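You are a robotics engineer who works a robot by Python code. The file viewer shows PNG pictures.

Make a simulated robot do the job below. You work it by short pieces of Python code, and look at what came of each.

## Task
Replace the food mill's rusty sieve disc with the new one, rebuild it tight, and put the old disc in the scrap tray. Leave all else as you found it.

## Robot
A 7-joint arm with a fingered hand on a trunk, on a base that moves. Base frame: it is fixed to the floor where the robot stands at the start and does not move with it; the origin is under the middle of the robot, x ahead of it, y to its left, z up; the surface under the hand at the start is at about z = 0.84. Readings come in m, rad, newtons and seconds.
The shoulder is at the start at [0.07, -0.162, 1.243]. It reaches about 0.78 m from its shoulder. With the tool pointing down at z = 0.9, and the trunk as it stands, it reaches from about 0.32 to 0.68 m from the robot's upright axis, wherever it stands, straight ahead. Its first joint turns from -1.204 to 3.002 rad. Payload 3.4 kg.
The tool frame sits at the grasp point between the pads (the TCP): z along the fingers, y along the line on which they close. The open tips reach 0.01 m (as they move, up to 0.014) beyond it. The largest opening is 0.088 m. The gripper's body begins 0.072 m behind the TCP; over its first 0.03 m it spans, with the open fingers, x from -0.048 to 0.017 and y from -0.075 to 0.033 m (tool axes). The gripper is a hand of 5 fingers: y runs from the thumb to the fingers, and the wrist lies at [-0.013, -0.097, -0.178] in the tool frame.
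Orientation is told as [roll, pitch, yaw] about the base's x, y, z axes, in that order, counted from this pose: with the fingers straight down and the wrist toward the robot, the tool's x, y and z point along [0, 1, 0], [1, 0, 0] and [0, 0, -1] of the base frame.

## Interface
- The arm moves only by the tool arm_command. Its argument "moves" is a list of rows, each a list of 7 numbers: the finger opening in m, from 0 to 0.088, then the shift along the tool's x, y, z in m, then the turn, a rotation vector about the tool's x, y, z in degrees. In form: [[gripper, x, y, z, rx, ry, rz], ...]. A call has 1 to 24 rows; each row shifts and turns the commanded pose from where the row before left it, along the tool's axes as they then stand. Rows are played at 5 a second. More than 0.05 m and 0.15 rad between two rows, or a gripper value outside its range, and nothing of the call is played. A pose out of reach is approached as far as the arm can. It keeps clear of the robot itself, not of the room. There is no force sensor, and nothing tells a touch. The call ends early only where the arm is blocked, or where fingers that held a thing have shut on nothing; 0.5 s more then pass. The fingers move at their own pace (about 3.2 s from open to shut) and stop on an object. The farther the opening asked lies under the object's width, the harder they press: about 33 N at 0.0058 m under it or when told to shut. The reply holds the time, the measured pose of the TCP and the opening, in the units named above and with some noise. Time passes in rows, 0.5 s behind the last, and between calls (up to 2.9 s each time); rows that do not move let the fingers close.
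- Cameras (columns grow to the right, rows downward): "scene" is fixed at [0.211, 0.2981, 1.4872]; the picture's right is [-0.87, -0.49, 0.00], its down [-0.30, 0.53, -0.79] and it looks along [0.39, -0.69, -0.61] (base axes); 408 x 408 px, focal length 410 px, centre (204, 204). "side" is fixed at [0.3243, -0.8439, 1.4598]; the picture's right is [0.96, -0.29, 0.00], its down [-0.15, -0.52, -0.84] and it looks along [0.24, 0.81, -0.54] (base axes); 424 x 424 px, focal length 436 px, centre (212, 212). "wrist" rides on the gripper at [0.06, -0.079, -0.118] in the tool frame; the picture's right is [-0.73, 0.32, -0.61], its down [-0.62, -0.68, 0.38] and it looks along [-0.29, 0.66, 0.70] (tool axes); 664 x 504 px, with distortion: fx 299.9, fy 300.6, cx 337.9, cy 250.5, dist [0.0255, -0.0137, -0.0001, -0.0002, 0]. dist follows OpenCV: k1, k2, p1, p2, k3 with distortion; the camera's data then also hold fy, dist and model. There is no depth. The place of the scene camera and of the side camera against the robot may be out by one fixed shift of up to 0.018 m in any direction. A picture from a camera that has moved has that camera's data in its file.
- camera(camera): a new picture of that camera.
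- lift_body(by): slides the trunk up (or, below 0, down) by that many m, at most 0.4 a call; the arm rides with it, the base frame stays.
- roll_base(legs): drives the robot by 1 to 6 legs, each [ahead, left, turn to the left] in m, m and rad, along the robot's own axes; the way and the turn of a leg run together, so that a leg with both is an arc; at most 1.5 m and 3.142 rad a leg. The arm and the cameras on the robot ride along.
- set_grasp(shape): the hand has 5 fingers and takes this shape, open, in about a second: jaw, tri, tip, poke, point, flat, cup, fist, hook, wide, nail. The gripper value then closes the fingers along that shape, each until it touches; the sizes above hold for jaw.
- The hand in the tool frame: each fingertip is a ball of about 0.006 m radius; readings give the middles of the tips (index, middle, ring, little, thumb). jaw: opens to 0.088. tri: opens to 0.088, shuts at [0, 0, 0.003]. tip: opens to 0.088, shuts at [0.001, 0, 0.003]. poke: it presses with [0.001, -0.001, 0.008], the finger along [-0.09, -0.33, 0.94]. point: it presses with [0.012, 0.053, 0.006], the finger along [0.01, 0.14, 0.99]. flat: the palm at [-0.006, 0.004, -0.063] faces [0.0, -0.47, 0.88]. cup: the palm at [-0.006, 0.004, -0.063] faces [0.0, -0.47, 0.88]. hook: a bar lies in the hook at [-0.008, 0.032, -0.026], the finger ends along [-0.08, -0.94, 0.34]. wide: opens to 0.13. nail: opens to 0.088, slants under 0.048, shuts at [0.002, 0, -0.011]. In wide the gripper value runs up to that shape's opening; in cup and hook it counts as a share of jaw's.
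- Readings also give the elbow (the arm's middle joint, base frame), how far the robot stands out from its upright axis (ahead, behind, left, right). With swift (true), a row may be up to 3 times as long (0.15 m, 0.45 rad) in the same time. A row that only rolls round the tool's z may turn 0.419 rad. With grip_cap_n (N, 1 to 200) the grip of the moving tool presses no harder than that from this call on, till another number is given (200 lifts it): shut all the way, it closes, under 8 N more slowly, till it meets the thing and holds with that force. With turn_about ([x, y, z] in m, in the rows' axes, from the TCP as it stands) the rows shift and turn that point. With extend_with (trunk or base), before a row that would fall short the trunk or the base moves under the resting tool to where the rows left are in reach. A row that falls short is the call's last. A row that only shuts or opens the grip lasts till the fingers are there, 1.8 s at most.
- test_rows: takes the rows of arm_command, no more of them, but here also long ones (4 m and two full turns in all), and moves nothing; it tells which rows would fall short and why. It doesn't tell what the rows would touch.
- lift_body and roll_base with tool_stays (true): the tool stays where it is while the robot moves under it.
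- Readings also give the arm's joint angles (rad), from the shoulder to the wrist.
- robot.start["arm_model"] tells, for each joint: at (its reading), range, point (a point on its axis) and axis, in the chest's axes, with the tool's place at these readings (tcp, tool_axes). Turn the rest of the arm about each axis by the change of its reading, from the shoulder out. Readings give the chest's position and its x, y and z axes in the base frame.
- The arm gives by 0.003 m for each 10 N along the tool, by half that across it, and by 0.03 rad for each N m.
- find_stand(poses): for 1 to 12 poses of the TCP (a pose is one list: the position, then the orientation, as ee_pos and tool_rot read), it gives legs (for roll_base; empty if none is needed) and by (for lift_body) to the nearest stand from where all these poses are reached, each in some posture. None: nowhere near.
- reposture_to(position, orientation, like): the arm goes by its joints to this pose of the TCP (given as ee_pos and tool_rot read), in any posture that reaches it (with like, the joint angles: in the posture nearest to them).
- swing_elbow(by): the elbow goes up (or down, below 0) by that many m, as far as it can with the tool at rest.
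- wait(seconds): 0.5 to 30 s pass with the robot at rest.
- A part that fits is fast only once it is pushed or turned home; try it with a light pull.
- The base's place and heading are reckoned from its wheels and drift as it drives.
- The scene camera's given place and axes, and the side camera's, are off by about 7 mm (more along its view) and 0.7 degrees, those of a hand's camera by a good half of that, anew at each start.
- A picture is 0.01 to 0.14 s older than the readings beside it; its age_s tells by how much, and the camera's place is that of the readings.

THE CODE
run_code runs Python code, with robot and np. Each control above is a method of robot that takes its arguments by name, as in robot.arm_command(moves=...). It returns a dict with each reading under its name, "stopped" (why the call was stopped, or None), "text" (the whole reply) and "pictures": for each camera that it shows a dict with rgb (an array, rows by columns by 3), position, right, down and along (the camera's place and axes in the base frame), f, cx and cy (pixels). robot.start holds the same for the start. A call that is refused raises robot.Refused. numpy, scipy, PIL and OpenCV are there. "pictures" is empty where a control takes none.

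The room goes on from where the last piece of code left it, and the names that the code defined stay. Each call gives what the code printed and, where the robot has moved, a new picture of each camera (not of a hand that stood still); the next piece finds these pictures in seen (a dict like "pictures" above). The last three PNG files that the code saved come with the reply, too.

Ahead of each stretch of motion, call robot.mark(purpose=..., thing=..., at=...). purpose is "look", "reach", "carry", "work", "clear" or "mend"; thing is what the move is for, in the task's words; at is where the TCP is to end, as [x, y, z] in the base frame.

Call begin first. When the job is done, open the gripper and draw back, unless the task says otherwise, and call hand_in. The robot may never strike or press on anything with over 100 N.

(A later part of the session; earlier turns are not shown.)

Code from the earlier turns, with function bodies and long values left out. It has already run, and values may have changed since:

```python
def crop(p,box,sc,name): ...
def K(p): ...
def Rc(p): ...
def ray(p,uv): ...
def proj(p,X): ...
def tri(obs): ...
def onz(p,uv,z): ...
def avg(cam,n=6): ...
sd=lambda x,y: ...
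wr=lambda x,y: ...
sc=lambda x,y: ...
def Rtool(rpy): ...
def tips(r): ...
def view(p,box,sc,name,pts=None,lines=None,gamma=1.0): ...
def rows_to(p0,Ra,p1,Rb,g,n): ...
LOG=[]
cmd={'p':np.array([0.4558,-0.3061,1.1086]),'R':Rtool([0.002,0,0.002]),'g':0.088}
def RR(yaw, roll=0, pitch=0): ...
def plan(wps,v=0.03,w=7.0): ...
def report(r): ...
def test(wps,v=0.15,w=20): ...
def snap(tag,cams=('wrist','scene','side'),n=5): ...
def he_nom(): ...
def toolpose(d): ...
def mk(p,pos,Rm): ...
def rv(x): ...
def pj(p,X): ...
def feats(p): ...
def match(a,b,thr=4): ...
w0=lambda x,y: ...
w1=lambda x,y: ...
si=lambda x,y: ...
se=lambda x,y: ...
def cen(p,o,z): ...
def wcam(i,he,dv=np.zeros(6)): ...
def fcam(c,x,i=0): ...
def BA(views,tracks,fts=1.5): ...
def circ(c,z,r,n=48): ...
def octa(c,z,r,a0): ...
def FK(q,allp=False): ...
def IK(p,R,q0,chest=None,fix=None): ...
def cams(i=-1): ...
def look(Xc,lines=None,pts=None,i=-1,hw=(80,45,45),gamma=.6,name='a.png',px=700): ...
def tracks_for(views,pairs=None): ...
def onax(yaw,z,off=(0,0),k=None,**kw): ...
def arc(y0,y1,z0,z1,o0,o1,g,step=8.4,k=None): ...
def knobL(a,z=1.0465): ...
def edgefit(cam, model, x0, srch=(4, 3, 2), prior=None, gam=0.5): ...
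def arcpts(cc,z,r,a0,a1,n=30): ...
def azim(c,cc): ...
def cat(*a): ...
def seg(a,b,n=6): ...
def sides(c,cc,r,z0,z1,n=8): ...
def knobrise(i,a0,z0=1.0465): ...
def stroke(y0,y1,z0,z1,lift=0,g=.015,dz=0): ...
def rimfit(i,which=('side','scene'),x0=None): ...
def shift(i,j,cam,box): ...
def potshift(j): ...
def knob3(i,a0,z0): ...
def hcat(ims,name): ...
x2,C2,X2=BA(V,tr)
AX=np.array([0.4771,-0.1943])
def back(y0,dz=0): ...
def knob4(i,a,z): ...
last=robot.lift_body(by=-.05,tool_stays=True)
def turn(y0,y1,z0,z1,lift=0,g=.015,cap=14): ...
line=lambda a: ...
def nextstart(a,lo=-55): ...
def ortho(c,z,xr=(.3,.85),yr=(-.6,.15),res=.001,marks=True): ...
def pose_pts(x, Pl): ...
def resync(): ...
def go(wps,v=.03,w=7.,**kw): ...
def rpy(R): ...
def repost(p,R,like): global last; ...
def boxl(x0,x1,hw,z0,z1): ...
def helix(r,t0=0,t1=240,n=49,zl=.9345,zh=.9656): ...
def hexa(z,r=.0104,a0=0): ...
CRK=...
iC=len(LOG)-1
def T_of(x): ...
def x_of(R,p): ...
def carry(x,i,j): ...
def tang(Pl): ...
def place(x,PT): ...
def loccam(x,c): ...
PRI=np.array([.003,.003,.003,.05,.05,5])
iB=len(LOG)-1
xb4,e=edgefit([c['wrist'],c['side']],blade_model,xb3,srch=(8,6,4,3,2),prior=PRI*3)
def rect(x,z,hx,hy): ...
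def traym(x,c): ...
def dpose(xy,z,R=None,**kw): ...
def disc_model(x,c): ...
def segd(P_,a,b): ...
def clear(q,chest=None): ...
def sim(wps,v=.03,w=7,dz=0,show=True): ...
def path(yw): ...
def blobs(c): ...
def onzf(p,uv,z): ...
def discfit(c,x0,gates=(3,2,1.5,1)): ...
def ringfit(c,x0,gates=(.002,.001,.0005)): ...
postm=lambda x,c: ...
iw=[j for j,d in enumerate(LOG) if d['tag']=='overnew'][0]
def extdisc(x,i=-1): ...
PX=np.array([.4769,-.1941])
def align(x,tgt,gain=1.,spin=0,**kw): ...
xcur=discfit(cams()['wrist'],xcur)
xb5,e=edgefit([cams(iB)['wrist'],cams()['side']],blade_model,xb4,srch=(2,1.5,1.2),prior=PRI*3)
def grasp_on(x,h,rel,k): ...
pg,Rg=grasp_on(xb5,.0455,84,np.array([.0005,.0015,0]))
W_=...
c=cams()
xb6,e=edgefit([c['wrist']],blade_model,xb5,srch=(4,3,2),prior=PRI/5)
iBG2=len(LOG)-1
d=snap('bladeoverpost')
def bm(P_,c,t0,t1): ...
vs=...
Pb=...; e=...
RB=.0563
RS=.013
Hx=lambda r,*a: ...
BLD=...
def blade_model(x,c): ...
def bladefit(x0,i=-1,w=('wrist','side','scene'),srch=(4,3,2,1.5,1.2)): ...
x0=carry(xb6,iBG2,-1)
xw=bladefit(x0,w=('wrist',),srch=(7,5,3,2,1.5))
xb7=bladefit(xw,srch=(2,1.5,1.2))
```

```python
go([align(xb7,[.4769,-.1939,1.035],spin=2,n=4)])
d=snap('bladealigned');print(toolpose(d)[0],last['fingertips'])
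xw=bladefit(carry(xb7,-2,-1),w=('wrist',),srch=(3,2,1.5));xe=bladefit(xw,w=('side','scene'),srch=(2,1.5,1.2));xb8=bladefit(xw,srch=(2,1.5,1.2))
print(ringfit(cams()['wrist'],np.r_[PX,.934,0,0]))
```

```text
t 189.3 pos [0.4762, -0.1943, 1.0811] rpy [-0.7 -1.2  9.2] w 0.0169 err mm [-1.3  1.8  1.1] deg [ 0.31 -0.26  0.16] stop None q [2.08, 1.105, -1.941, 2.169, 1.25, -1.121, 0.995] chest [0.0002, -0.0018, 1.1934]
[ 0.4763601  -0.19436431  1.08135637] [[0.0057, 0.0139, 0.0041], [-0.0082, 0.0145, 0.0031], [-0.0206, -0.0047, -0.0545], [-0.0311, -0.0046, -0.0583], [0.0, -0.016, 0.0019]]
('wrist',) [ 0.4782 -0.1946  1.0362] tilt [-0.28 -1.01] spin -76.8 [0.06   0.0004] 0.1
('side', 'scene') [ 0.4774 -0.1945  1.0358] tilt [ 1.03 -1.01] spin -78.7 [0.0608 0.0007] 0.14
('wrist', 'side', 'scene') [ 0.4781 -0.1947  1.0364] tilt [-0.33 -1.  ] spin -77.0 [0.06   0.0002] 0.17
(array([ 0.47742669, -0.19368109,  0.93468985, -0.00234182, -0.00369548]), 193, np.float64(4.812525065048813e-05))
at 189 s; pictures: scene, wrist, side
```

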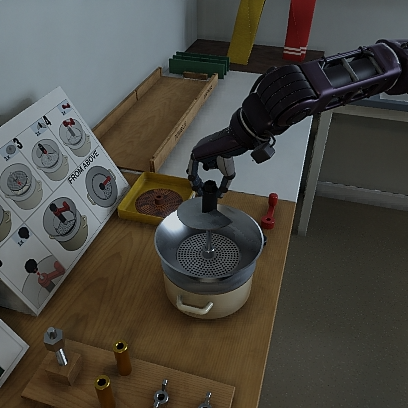

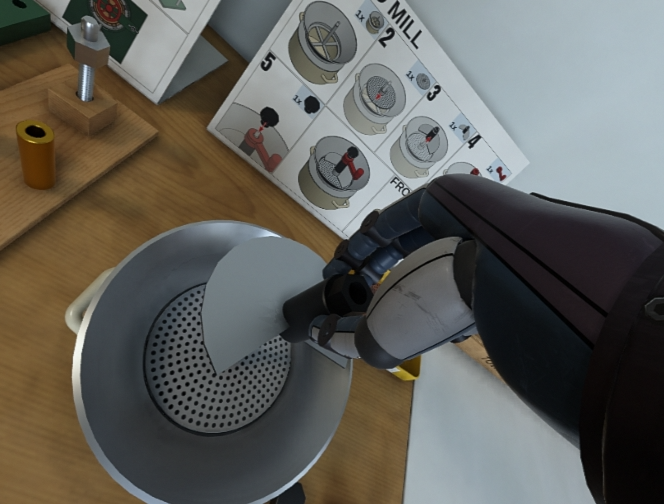

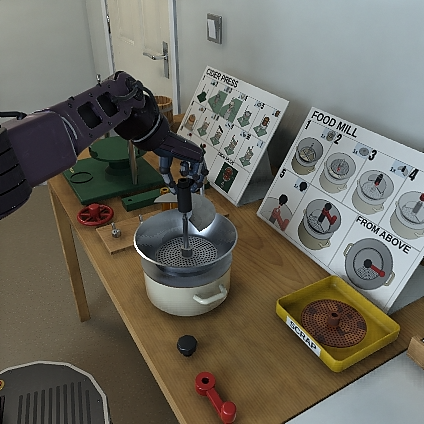

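```python
go([align(xb8,[.4773,-.1940,1.0335],gain=.6,n=2),dict(d=[0,0,-.008],n=3)])
d=snap('bladeon');print(toolpose(d)[0],last['fingertips'])
xcur=bladefit(carry(xb8,-2,-1),w=('wrist',),srch=(4,3,2,1.5))
if xcur[2]<1.028 and np.hypot(*xcur[3:5])<.04:
  for zt,n in((1.015,3),(.99,3),(.96,3)):
    go([align(xcur,[*(xcur[:2]+(PX-xcur[:2])*.5),zt],gain=.4,n=n)])
    d=snap('bladeon');print(toolpose(d)[0],last['fingertips'])
    xcur=bladefit(carry(xcur,-2,-1),w=('wrist',),srch=(4,3,2,1.5))
    if xcur[2]>zt+.0025 or np.hypot(*xcur[3:5])>.05: print('halt');break
look([*AX,1.0],px=600,hw=(120,50,50),gamma=.5,lines=[pose_pts(xcur,O) for O in BLD])
```

```text
t 190.7 pos [0.4782, -0.1933, 1.0691] rpy [-0.3 -0.6  9.2] w 0.0169 err mm [ 1.   2.3 -0.1] deg [ 0.41 -0.17  0.22] stop None q [2.049, 1.103, -1.948, 2.162, 1.232, -1.101, 1.0] chest [0.0003, -0.0017, 1.1934]
[ 0.47739842 -0.19400014  1.0691403 ] [[0.0057, 0.0139, 0.0041], [-0.0082, 0.0145, 0.0031], [-0.0206, -0.0047, -0.0545], [-0.0311, -0.0046, -0.0583], [0.0, -0.016, 0.0019]]
('wrist',) [ 0.4786 -0.1941  1.0238] tilt [ 0.01 -0.14] spin -78.6 [0.0603 0.0007] 0.12
t 191.7 pos [0.4764, -0.1943, 1.0599] rpy [-0.2 -0.6  9.2] w 0.0169 err mm [ 0.   1.3 -0.5] deg [ 0.52 -0.21  0.22] stop None q [2.03, 1.107, -1.955, 2.171, 1.204, -1.091, 1.014] chest [0.0004, -0.0017, 1.1934]
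[ 0.47595527 -0.19404199  1.05954705] [[0.0057, 0.0139, 0.0041], [-0.0082, 0.0145, 0.0031], [-0.0206, -0.0047, -0.0545], [-0.0311, -0.0046, -0.0583], [0.0, -0.016, 0.0019]]
('wrist',) [ 0.4771 -0.194   1.0142] tilt [0.23 0.09] spin -78.5 [0.0601 0.0007] 0.12
t 192.6 pos [0.4763, -0.1938, 1.0357] rpy [-0.3 -0.6  9.2] w 0.0169 err mm [ 0.   1.8 -0.5] deg [ 0.5  -0.2   0.22] stop None q [1.995, 1.108, -2.005, 2.19, 1.119, -1.047, 1.068] chest [0.0014, -0.0021, 1.1931]
[ 0.47584169 -0.1938549   1.03564705] [[0.0064, 0.0135, 0.0037], [-0.0084, 0.0139, 0.0038], [-0.0206, -0.0047, -0.0545], [-0.0311, -0.0046, -0.0583], [-0.0009, -0.0159, 0.0018]]
('wrist',) [ 0.4776 -0.1936  0.9907] tilt [ 1.06 -0.47] spin -76.3 [0.0599 0.0008] 0.12
t 193.6 pos [0.4762, -0.1933, 1.0057] rpy [-0.7 -0.2  9.2] w 0.017 err mm [0.1 2.2 0.2] deg [ 0.41 -0.06  0.16] stop None q [1.915, 1.096, -2.025, 2.187, 1.018, -1.016, 1.115] chest [0.0011, -0.002, 1.1931]
[ 0.47588255 -0.19405317  1.00610331] [[0.0064, 0.0135, 0.0037], [-0.0084, 0.0139, 0.0038], [-0.0206, -0.0047, -0.0545], [-0.0311, -0.0046, -0.0583], [-0.0009, -0.0159, 0.0018]]
('wrist',) [ 0.476  -0.1945  0.963 ] tilt [-0.31  0.91] spin -76.5 [0.0589 0.0002] 0.14
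halt
at 194 s; pictures: scene, wrist, side, a.png
```

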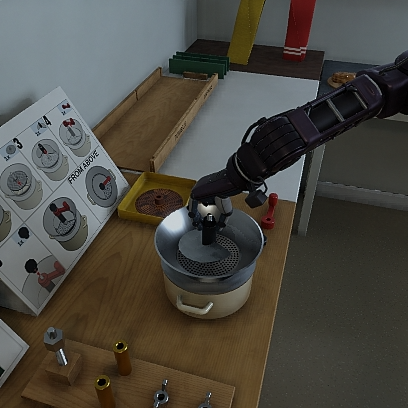

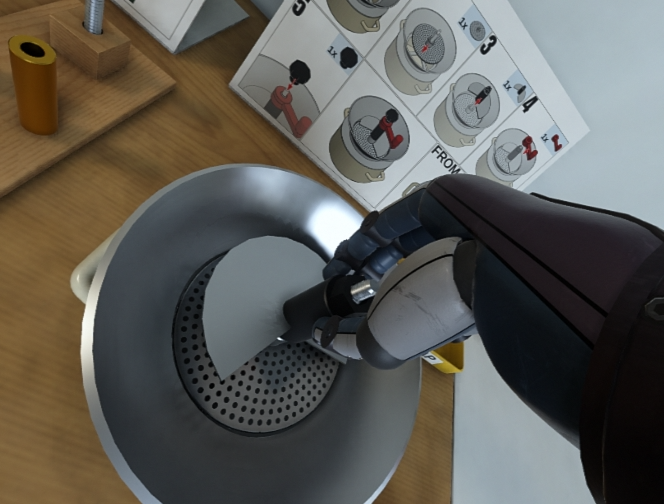

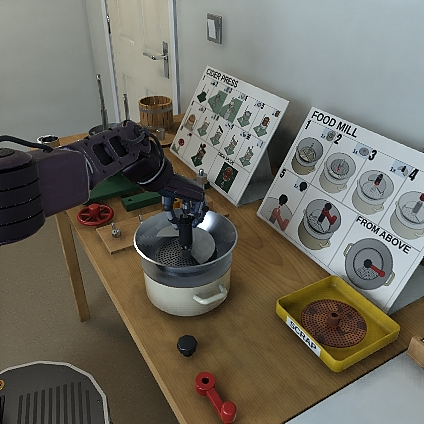

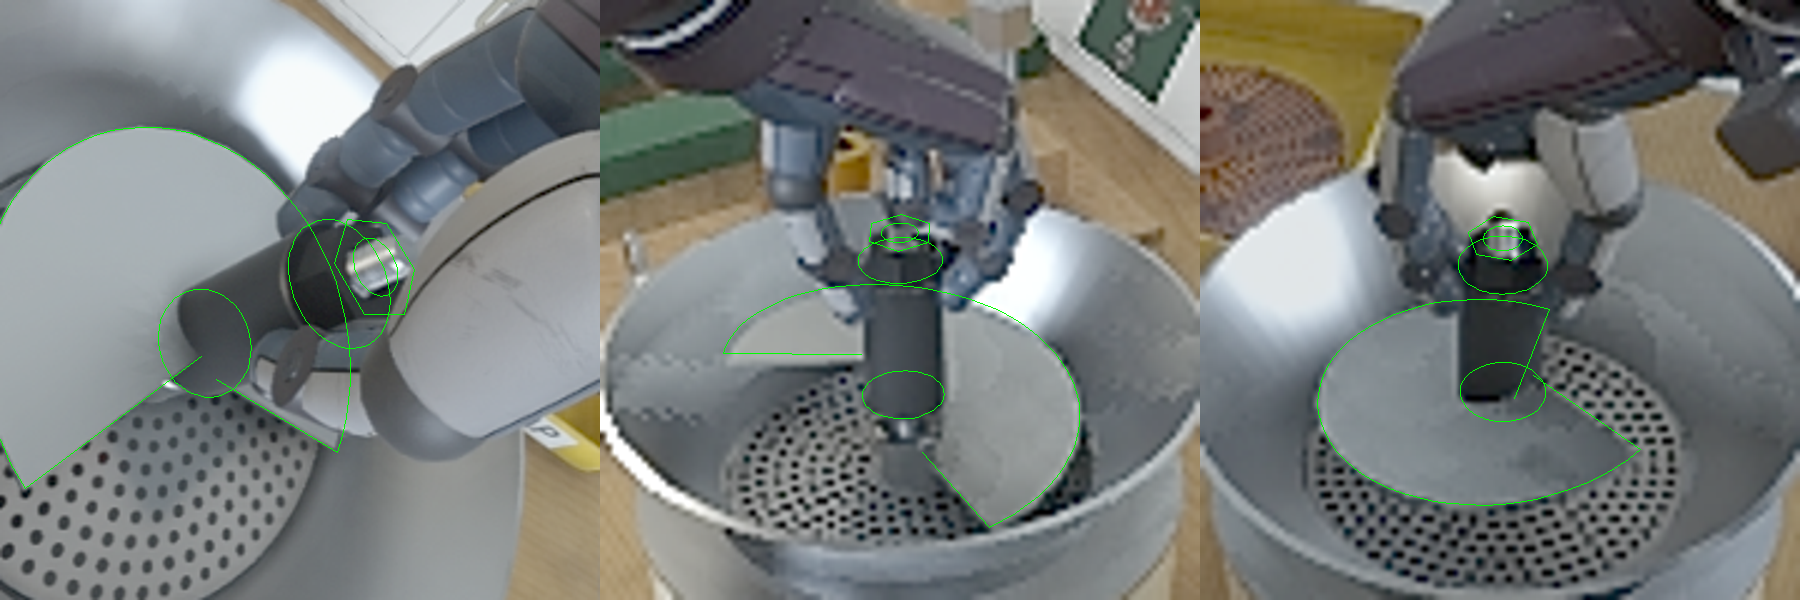

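```python
go([dict(d=[0,0,-.007],n=2),dict(d=[0,0,-.005],n=2)])
d=snap('bladeseat');print(toolpose(d)[0],last['fingertips'])
robot.mark(purpose='clear',thing="food mill's blade",at=[*AX,1.05])
go([dict(d=[0,0,.001],g=.026,n=1),dict(g=.042,n=1)])
d=snap('bladeleft3');iB3=len(LOG)-1;c=cams()
xb9,e=edgefit([c['wrist']],lambda x,c:place(x,cat(tang(Hx(RB,85,237,40)),seg(Hx(.016)[-1],Hx(RB)[-1],14),sides(loccam(x,c),np.zeros(2),RS,.016,.03,8))),np.r_[PX,.9505,0,0,-77],prior=np.array([.0002,.0002,.003,.003,.003,10]));print(xb9,e)
look([*AX,.99],px=600,hw=(120,50,50),gamma=.5,lines=[pose_pts(np.r_[AX,.9505,0,0,xb9[5]],O) for O in BLD])
def crank_model(x,c):
    lc=loccam(x,c);az=azim(lc,[0,0]);z2=np.zeros(2);h=np.array([.069,0]);ah=azim(lc,h)
    parts=[sides(lc,h,.0105,.018,.038,6),arcpts(h,.0405,.0102,ah+100,ah+260,10)]
    if 'dist' in c: parts+=[arcpts(z2,.019,.0057,0,350,24),arcpts(z2,0,.016,az-80,az+30,14),arcpts(z2,.0187,.016,az+140,az+265,14),sides(lc,z2,.016,.002,.017,5)]
    else: parts+=[arcpts(z2,.019,.0057,0,350,10),arcpts(z2,.0187,.016,az+95,az+265,10),sides(lc,z2,.016,.002,.017,4)]
    return place(x,cat(*parts))
x0=np.r_[.4455,-.4262,.8435,np.radians(5.8),np.radians(.9),-81]
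cs=[cams(iC)['wrist'],cams(iw)['side'],cams(iw)['wrist']]
xk,e=edgefit(cs[:2],crank_model,x0,srch=(4,3,2,1.5),prior=np.array([.003,.003,.001,.02,.02,10]));print(xk,e,np.degrees(xk[3:5]))
LL=[pose_pts(xk,O) for O in CRK]
hcat([view(cs[0],(285,250,500,400),4.5,None,lines=LL,gamma=.5),view(cs[1],(180,360,250,424),10,None,lines=LL,gamma=.5)],'b.png')
```

```text
t 194.6 pos [0.4766, -0.1946, 0.9953] rpy [-0.9 -0.3  9.3] w 0.0172 err mm [0.5 0.9 1.8] deg [ 0.31 -0.19  0.28] stop None q [1.883, 1.096, -2.03, 2.183, 0.977, -1.0, 1.133] chest [0.0007, -0.0032, 1.1951]
[ 0.47593922 -0.19452177  0.99482485] [[0.0066, 0.0145, 0.0044], [-0.0078, 0.0135, 0.0031], [-0.0206, -0.0047, -0.0545], [-0.0311, -0.0046, -0.0583], [0.0005, -0.0153, 0.0021]]
t 196.1 pos [0.4751, -0.1939, 0.9954] rpy [-0.8 -0.2  9.2] w 0.0419 err mm [-1.   1.6  0.9] deg [ 0.36 -0.12  0.22] stop None q [1.883, 1.094, -2.028, 2.185, 0.979, -1.004, 1.134] chest [0.0006, -0.0034, 1.1951]
[  0.47674333  -0.19513943   0.95056159  -0.00106267  -0.00064314
 -77.94959362] 0.14
[  0.44660063  -0.42719198   0.84161177   0.03684247  -0.02383872
 -76.42726664] 0.29 [ 2.11091792 -1.36585825]
at 196 s; pictures: scene, wrist, side, a.png, b.png
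```

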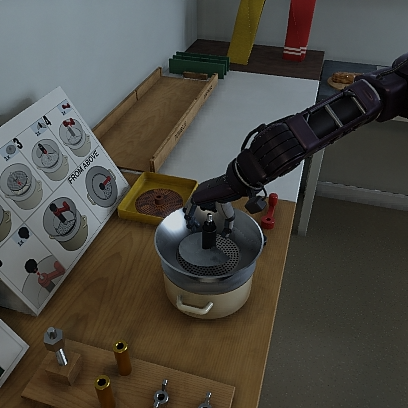

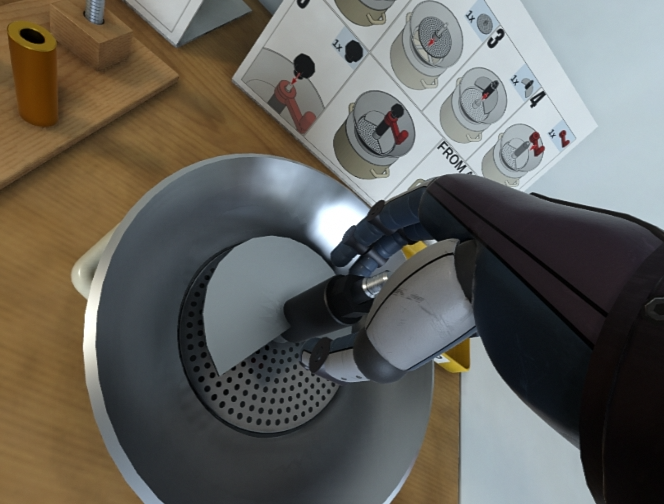

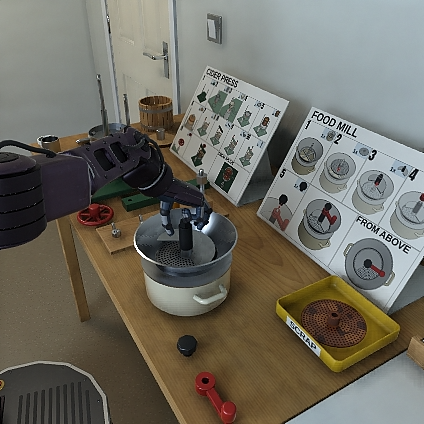

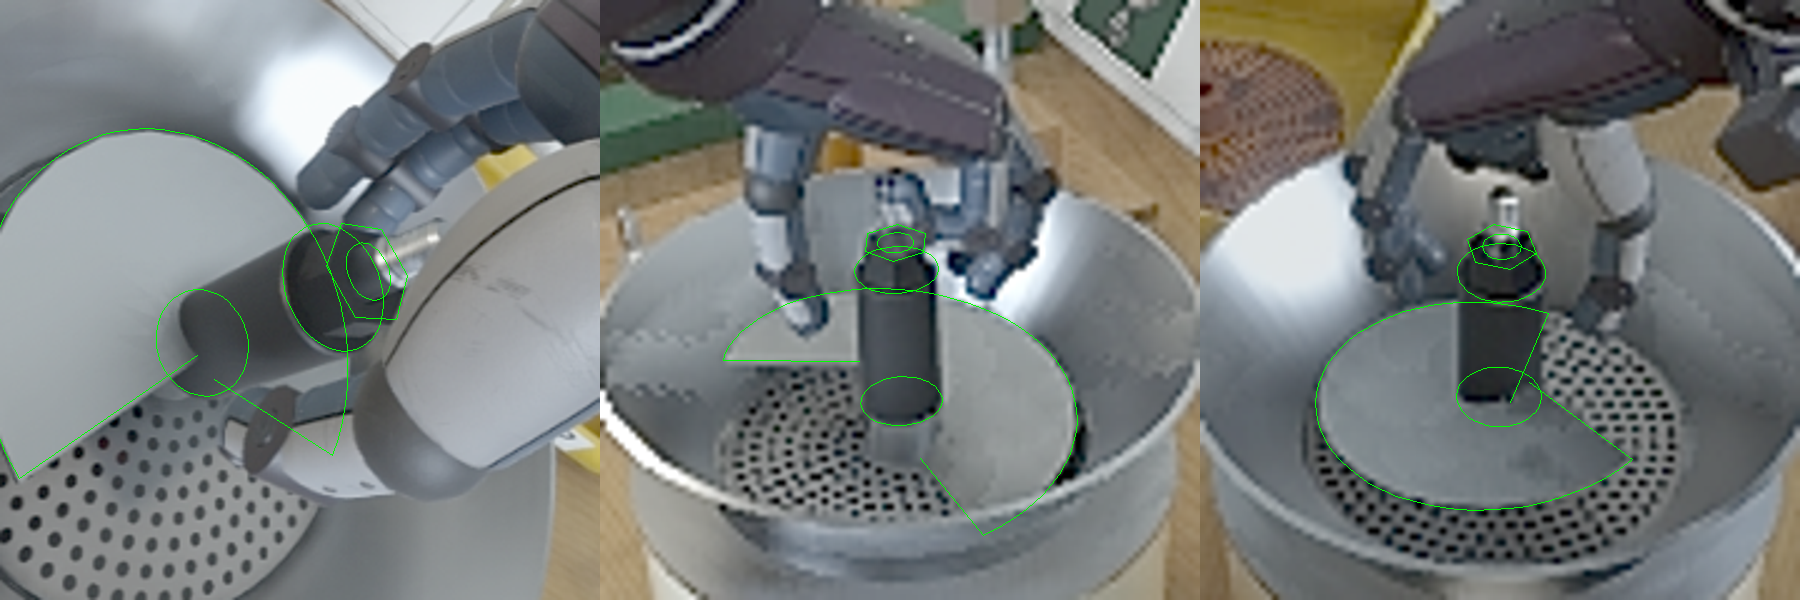

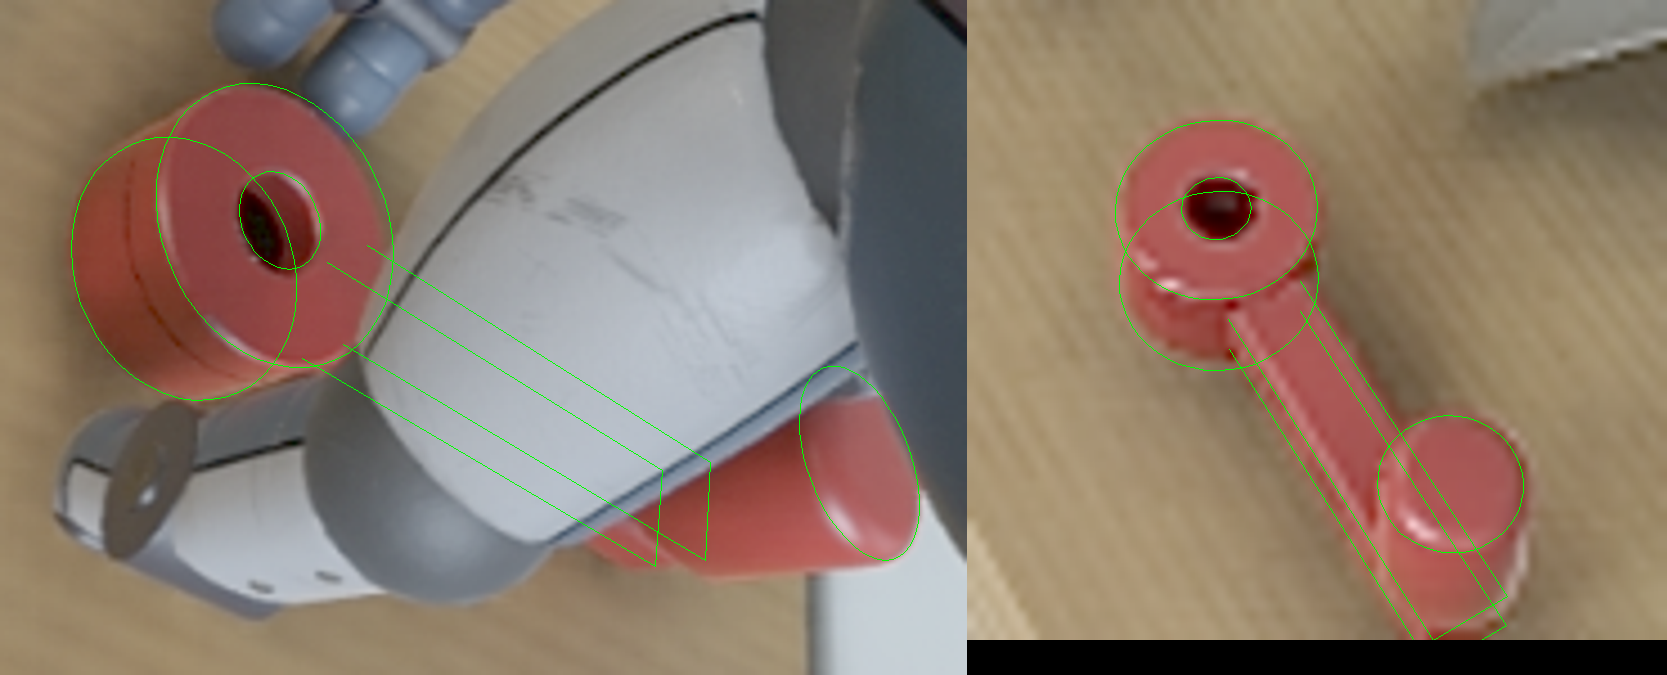

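```python
Rg=RR(12.5,4);pg=np.array([.4462,-.4277,.855])-Rg@np.array([.0003,.0008,0])
robot.mark(purpose='reach',thing="food mill's red crank",at=[float(a) for a in pg])
go([dict(d=[0,0,.05],n=2),dict(p=[.472,-.235,1.058],n=1,g=.048),dict(p=[.455,-.36,1.025],R=RR(10,2),n=4),dict(p=[.447,-.42,.96],R=Rg,n=3),dict(p=pg+[0,0,.035],n=2),dict(p=pg,n=3)])
d=snap('atcrank2');c=cams()
xk2,e=edgefit([c['wrist']],crank_model,xk,srch=(4,3,2,1.5),prior=np.array([.003,.003,.0005,.01,.01,10]));print(xk2,e,toolpose(d)[0])
look(pg+[0,-.02,0],px=800,hw=(120,45,0),gamma=.5,lines=[pose_pts(xk2,O) for O in CRK],pts=tips(last))
```

```text
t 200.2 pos [0.4457, -0.4264, 0.8564] rpy [ 4.1 -0.3 12.3] w 0.0469 err mm [0.2 1.8 1.4] deg [ 0.14 -0.32 -0.18] stop None q [1.567, 1.433, -2.152, 1.545, 1.937, -0.363, -0.375] chest [0.0004, -0.0039, 1.193]
[  0.44575752  -0.42565741   0.84249945   0.05046419  -0.04866942
 -75.87116843] 0.12 [ 0.44522971 -0.42658493  0.85627819]
at 200 s; pictures: scene, wrist, side, a.png
```

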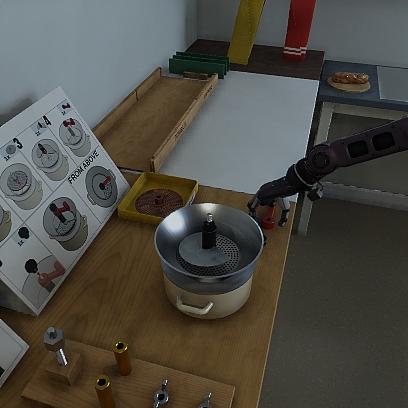

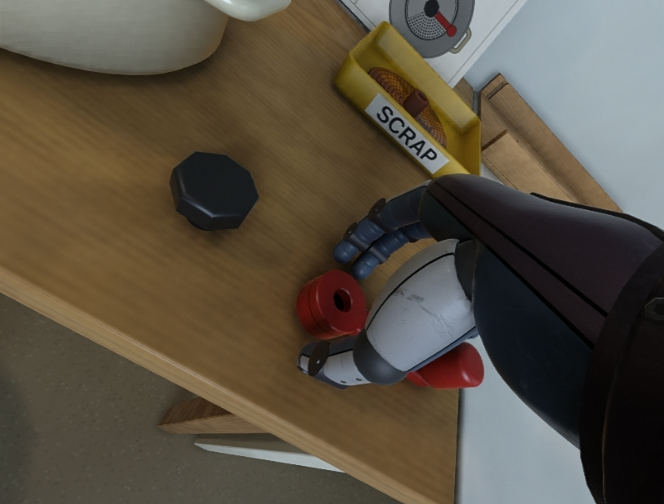

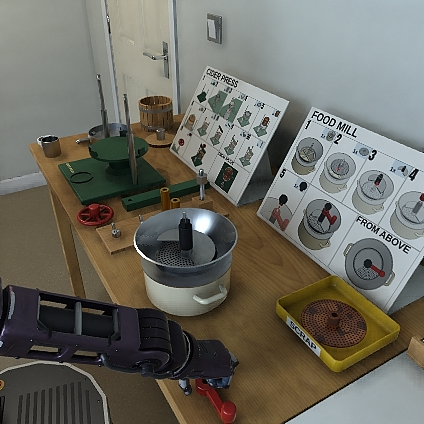

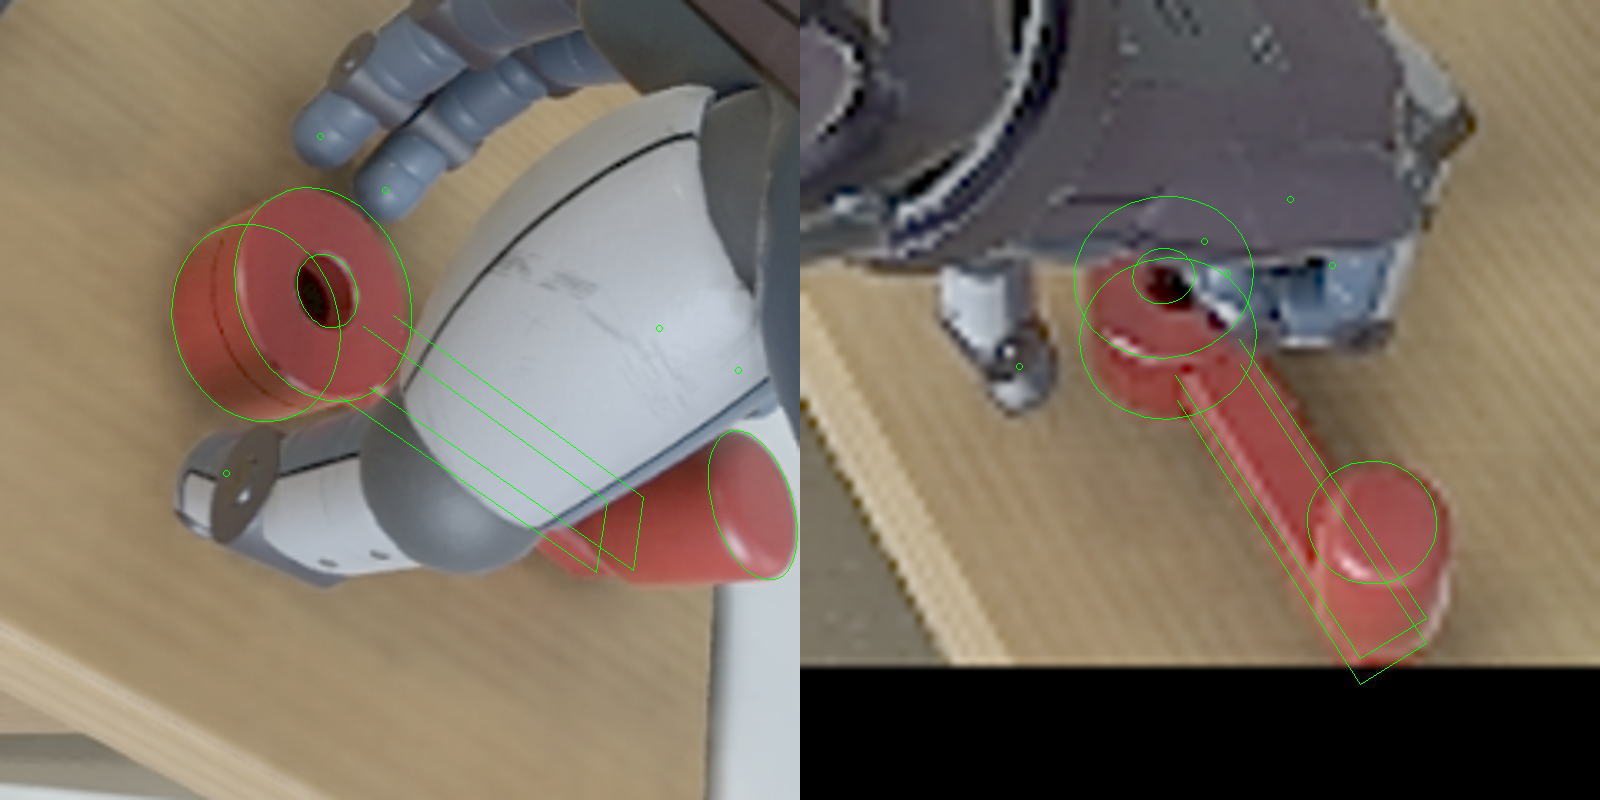

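```python
go([dict(d=[0,0,-.0015],g=.038,n=1),dict(g=.015,n=1),dict(n=1)],grip_cap_n=14)
d=snap('gripcrank2');print(toolpose(d)[0],last['fingertips']);iCG2=len(LOG)-1
robot.mark(purpose='carry',thing="food mill's red crank",at=[*AX,1.014])
kc=np.array([.0003,.0008,0])
go([dict(d=[0,0,.012],n=2),dict(p=[.449,-.41,.975],n=3),dict(p=[.457,-.35,1.04],R=RR(11,2),n=3),dict(p=[.472,-.23,1.07],R=RR(11,0),n=4),onax(11,1.065,n=2),onax(11,1.053,n=2)])
d=snap('crankoverpost');print(toolpose(d)[0],last['fingertips'])
def cm(P_,c):
    rh,zb,L_,rk,zt,hw,za0,za1,sp=P_;x=np.r_[AX,1.0013,0,0,sp];lc=loccam(x,c);az=azim(lc,[0,0]);h=np.array([L_,0]);ah=azim(lc,h);z2=np.zeros(2);sg=np.sign(lc['position'][1])
    return place(x,cat(sides(lc,h,rk,.02,.036,10),arcpts(h,zt,rk-.0003,ah+100,ah+260,16),arcpts(z2,zb,rh,az-75,az-10,14),sides(lc,z2,rh,.002,.012,5),seg([.018,sg*hw,za0],[.06,sg*hw,za0],10),seg([.025,-sg*hw,za1],[.055,-sg*hw,za1],10)))
Pc,e=edgefit([C2[0],C2[5],cams(6)['wrist'],cams(0)['side'],cams(0)['scene']],cm,[.016,0,.069,.0105,.0405,.0065,.006,.014,-76.8],srch=(2.5,2,1.5));print(Pc,e)
look([*AX,1.04],px=650,hw=(60,40,40),gamma=.5)
```

```text
t 201.9 pos [0.4468, -0.4273, 0.8544] rpy [ 4.1 -0.3 12.3] w 0.0221 err mm [1.3 0.9 0.9] deg [ 0.13 -0.27 -0.18] stop None q [1.559, 1.428, -2.152, 1.538, 1.948, -0.358, -0.384] chest [0.0004, -0.0039, 1.193]
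[ 0.44674356 -0.42795799  0.85447115] [[0.007, 0.0143, 0.0025], [-0.0074, 0.0172, 0.0028], [-0.021, -0.0058, -0.0531], [-0.0303, -0.0072, -0.0569], [0.0005, -0.0188, 0.0024]]
t 206.3 pos [0.4745, -0.1937, 1.0558] rpy [ 0.5 -0.3 10.8] w 0.0215 err mm [-1.9  1.   2.8] deg [ 0.52 -0.25 -0.17] stop None q [1.881, 1.14, -1.794, 2.171, 1.197, -1.124, 0.951] chest [0.0, -0.0015, 1.1936]
[ 0.47492488 -0.19490609  1.05597033] [[0.007, 0.0143, 0.0025], [-0.0074, 0.0172, 0.0028], [-0.0213, -0.0041, -0.0553], [-0.0311, -0.0054, -0.0586], [-0.0009, -0.018, 0.0017]]
[  0.01575637  -0.00155153   0.06886161   0.01023041   0.04155171
   0.00506567   0.00291347   0.01528067 -76.77430523] 0.25
at 206 s; pictures: scene, wrist, side, a.png
```

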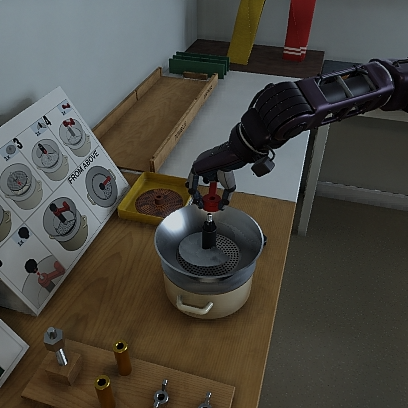

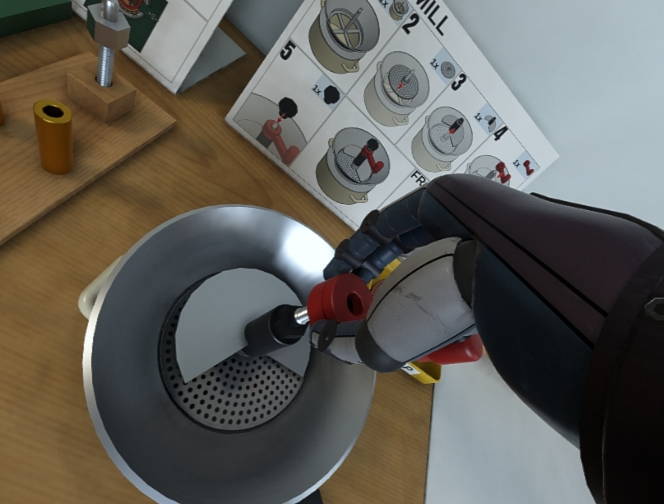

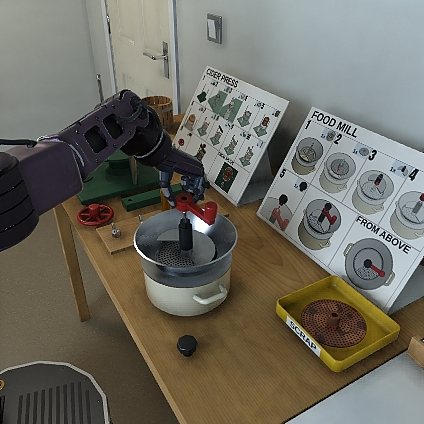

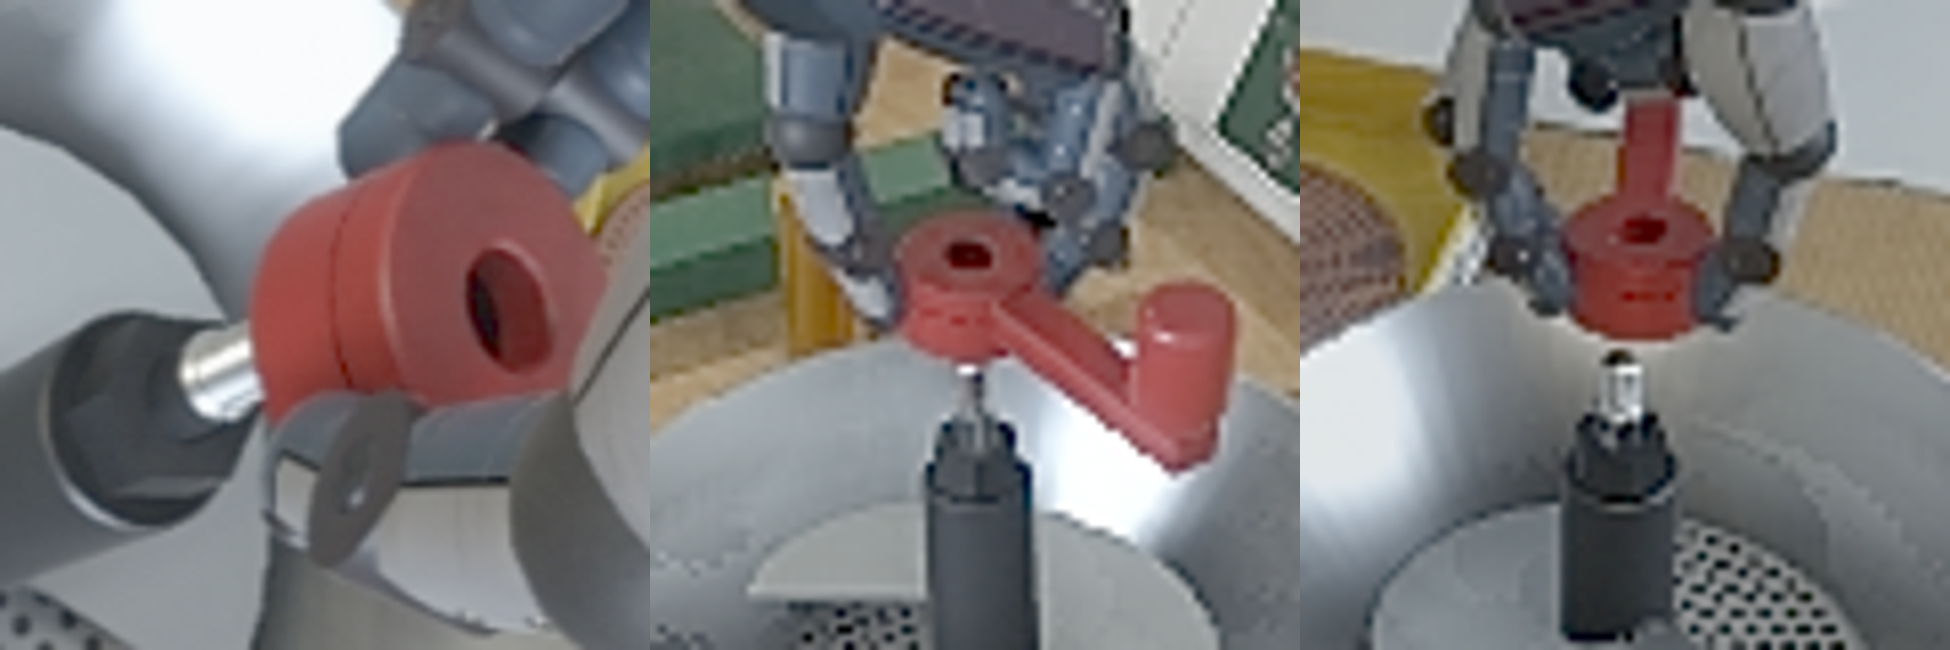

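```python
c=cams()
def lk(k,h,px,x,y,Xc): u,v=pj(c[k],np.array(Xc,float))[0].round();return (c[k],(u-h+x*2*h/px,v-h+y*2*h/px))
Hh,e=tri([lk('side',40,650,968-650,255,[*AX,1.04]),lk('scene',40,650,1641-1300,230,[*AX,1.04]),lk('wrist',60,650,512,310,[*AX,1.04])]);print(Hh,e)
Ht=onz(*lk('side',40,650,1188-650,308,[*AX,1.04]),Hh[2]+.0225);print(Ht,np.linalg.norm((Ht-Hh)[:2]),np.degrees(np.arctan2(*(Ht-Hh)[1::-1])))
CRK=boxl(.015,.075,.006,.005,.0145)+[circ([0,0],-.001,.0158),circ([0,0],.019,.0158),circ([.069,0],.0413,.0102),circ([0,0],.019,.0057)]
def crank_model(x,c):
    lc=loccam(x,c);az=azim(lc,[0,0]);z2=np.zeros(2);h=np.array([.069,0]);ah=azim(lc,h)
    if 'dist' in c: parts=[arcpts(z2,.019,.0057,0,350,24),arcpts(z2,-.001,.0158,az-80,az+25,14),arcpts(z2,.0187,.0158,az+165,az+265,14),seg(*sides(lc,z2,.0158,-.001,.019,2)[0][2:]),arcpts(h,.0413,.01,ah+95,ah+170,10),seg(*sides(lc,h,.0102,.018,.04,2)[0][:2],8)]
    elif c['rgb'].shape[0]==424: parts=[sides(lc,h,.0102,.02,.038,6),arcpts(h,.0413,.01,ah+100,ah+260,10),arcpts(z2,.019,.0057,0,350,10),arcpts(z2,.0187,.0158,az+95,az+265,10),arcpts(z2,-.001,.0158,az-70,az+10,8),seg([.022,-.0055,.004],[.07,-.0055,.004],10),seg([.025,.0055,.015],[.05,.0055,.015],6)]
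    else: parts=[arcpts(z2,.019,.0057,0,350,10),arcpts(z2,-.001,.0158,az-60,az+60,12),seg([.02,.006,.0145],[.05,.006,.0145],6),seg([.02,-.006,.0145],[.05,-.006,.0145],6)]
    return place(x,cat(*parts))
def crankfit(x0,w=('wrist','side','scene'),srch=(3,2,1.5,1.2),i=-1):
    c=cams(i);x,e=edgefit([c[k] for k in w],crank_model,x0,srch=srch,prior=np.array([.004,.004,.004,.1,.1,10]))
    print(w,x[:3].round(4),'tilt',np.degrees(x[3:5]).round(2),'spin',x[5].round(1),e);return x
xk3=crankfit(np.r_[Hh-[0,0,.019],0,0,np.degrees(np.arctan2(*(Ht-Hh)[1::-1]))],srch=(5,4,3,2,1.5,1.2))
def bladespin(x0,i=-1):
    x,e=edgefit([cams(i)['wrist']],lambda x,c:place(x,cat(tang(Hx(RB,85,237,40)),seg(Hx(.016)[-1],Hx(RB)[-1],14),sides(loccam(x,c),np.zeros(2),RS,.016,.04,8))),x0,prior=np.array([.001,.001,.0001,.005,.005,10]));print('blade',x.round(4),e);return x
xb9=bladespin(xb9)
look([*AX,1.04],px=650,hw=(150,40,40),gamma=.5,lines=[pose_pts(xk3,O) for O in CRK]+[pose_pts(xb9,O) for O in BLD])
view(c['wrist'],(230,260,500,385),6,'b.png',gamma=.5,lines=[pose_pts(xk3,O) for O in CRK]+[pose_pts(xb9,O) for O in BLD])
```

```text
[ 0.4759 -0.2002  1.0628] [array([ 0.4, -0.3]), array([ 0.1, -0.1]), array([-1.4,  1. ])]
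[ 0.504  -0.2712  1.0853] 0.07635843109965003 -68.40759656437429
('wrist', 'side', 'scene') [ 0.4762 -0.1987  1.0446] tilt [4.28 1.02] spin -64.9 0.18
blade [  0.4773  -0.1951   0.9506  -0.0017  -0.0016 -77.9307] 0.12
at 206 s; pictures: a.png, b.png
```

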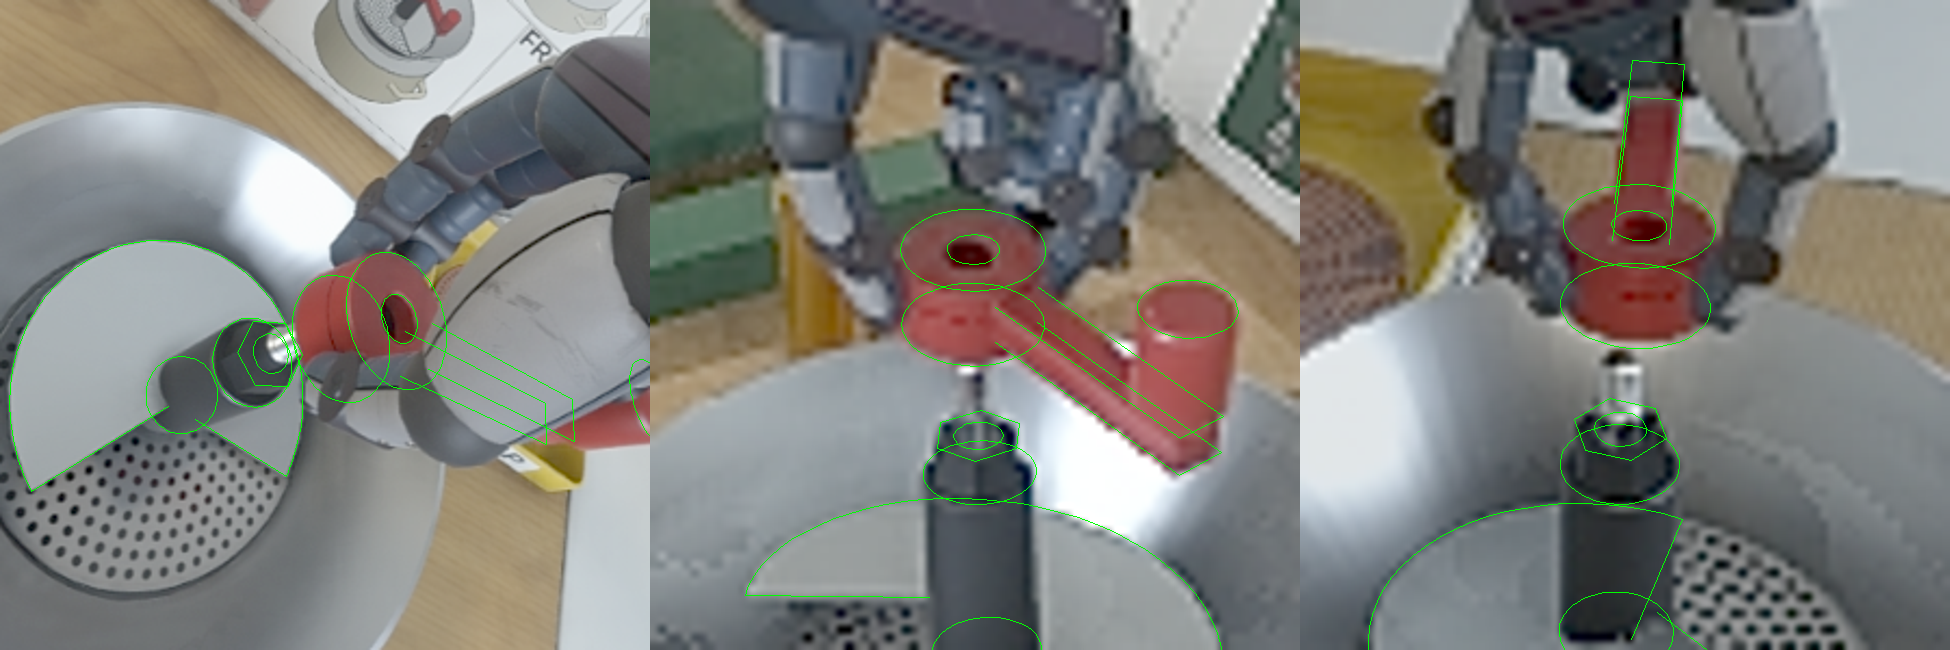

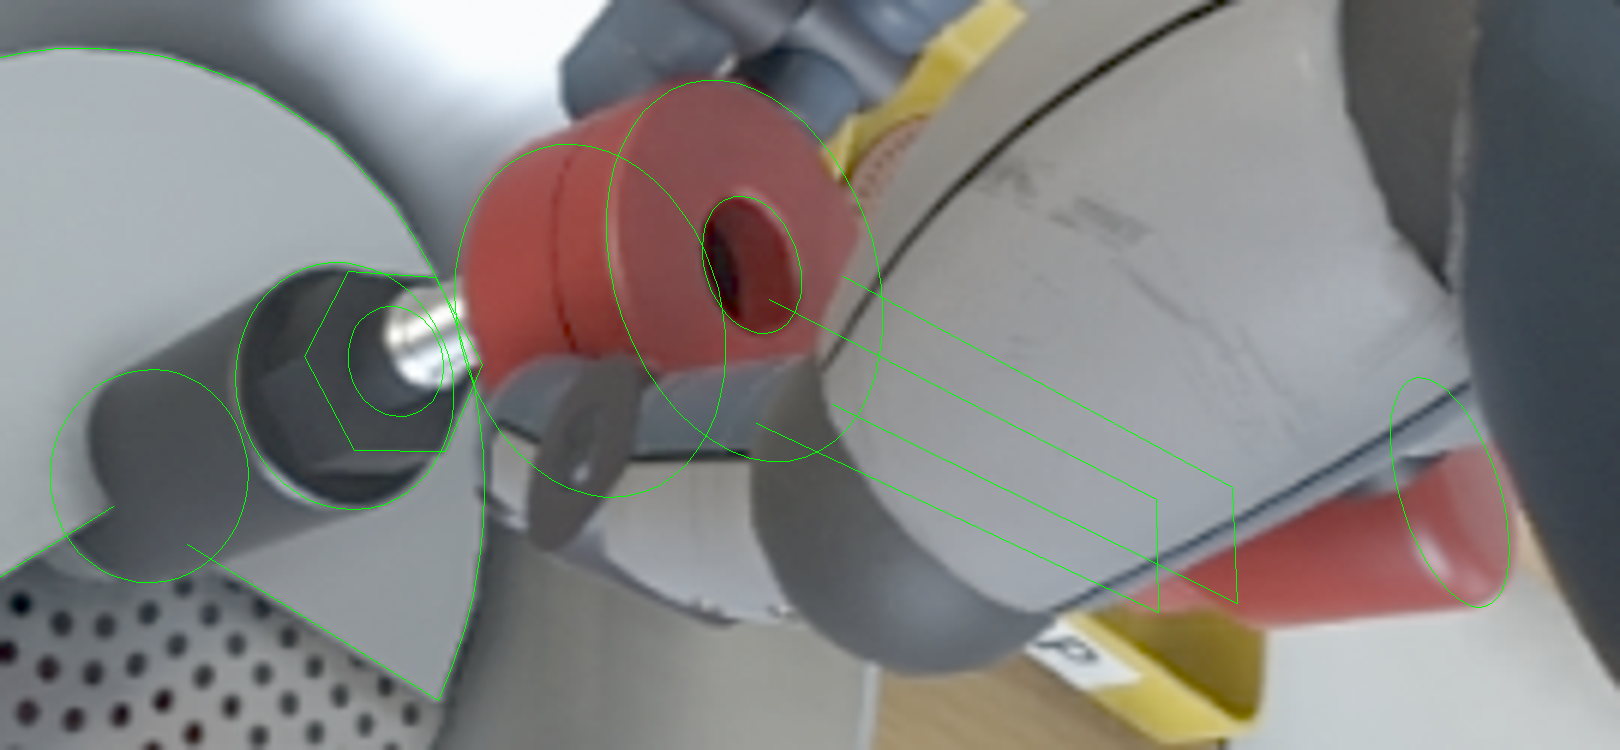

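```python
go([align(xk3,[.4770,-.1945,1.035],spin=-13,n=4),dict(d=[0,0,-.009],n=2)])
d=snap('crankaligned');print(toolpose(d)[0],last['fingertips'])
xk4=crankfit(carry(xk3,-2,-1),srch=(4,3,2,1.5,1.2));crankfit(xk4,('side','scene'),srch=(2,1.5,1.2));xb9=bladespin(xb9)
print(ringfit(cams()['wrist'],np.r_[PX,.934,0,0]))
look([*AX,1.03],px=650,hw=(60,40,40),gamma=.5,lines=[pose_pts(xk4,O) for O in CRK]+[circ(AX,xk4[2]+.019,.001)])
```

```text
t 208.6 pos [0.4769, -0.1885, 1.0357] rpy [-4.5 -0.2 -1.8] w 0.022 err mm [-1.2  1.   1.6] deg [-0.13  0.01  0.16] stop None q [1.937, 1.002, -1.939, 2.21, 1.035, -1.279, 1.319] chest [0.0002, -0.0018, 1.1934]
[ 0.47663297 -0.18902098  1.03616486] [[0.007, 0.0143, 0.0025], [-0.0074, 0.0172, 0.0028], [-0.0213, -0.0041, -0.0553], [-0.0311, -0.0054, -0.0586], [0.0005, -0.0187, 0.0019]]
('wrist', 'side', 'scene') [ 0.4769 -0.1939  1.0254] tilt [-1.13  1.08] spin -78.3 0.19
('side', 'scene') [ 0.4773 -0.195   1.0258] tilt [-1.51  1.1 ] spin -79.0 0.3
blade [  0.4765  -0.1946   0.9506  -0.0027   0.0039 -77.971 ] 0.18
(array([ 0.47670393, -0.19320568,  0.93502083,  0.005107  , -0.0034012 ]), 89, np.float64(6.151741458455743e-05))
at 209 s; pictures: scene, wrist, side, a.png
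```

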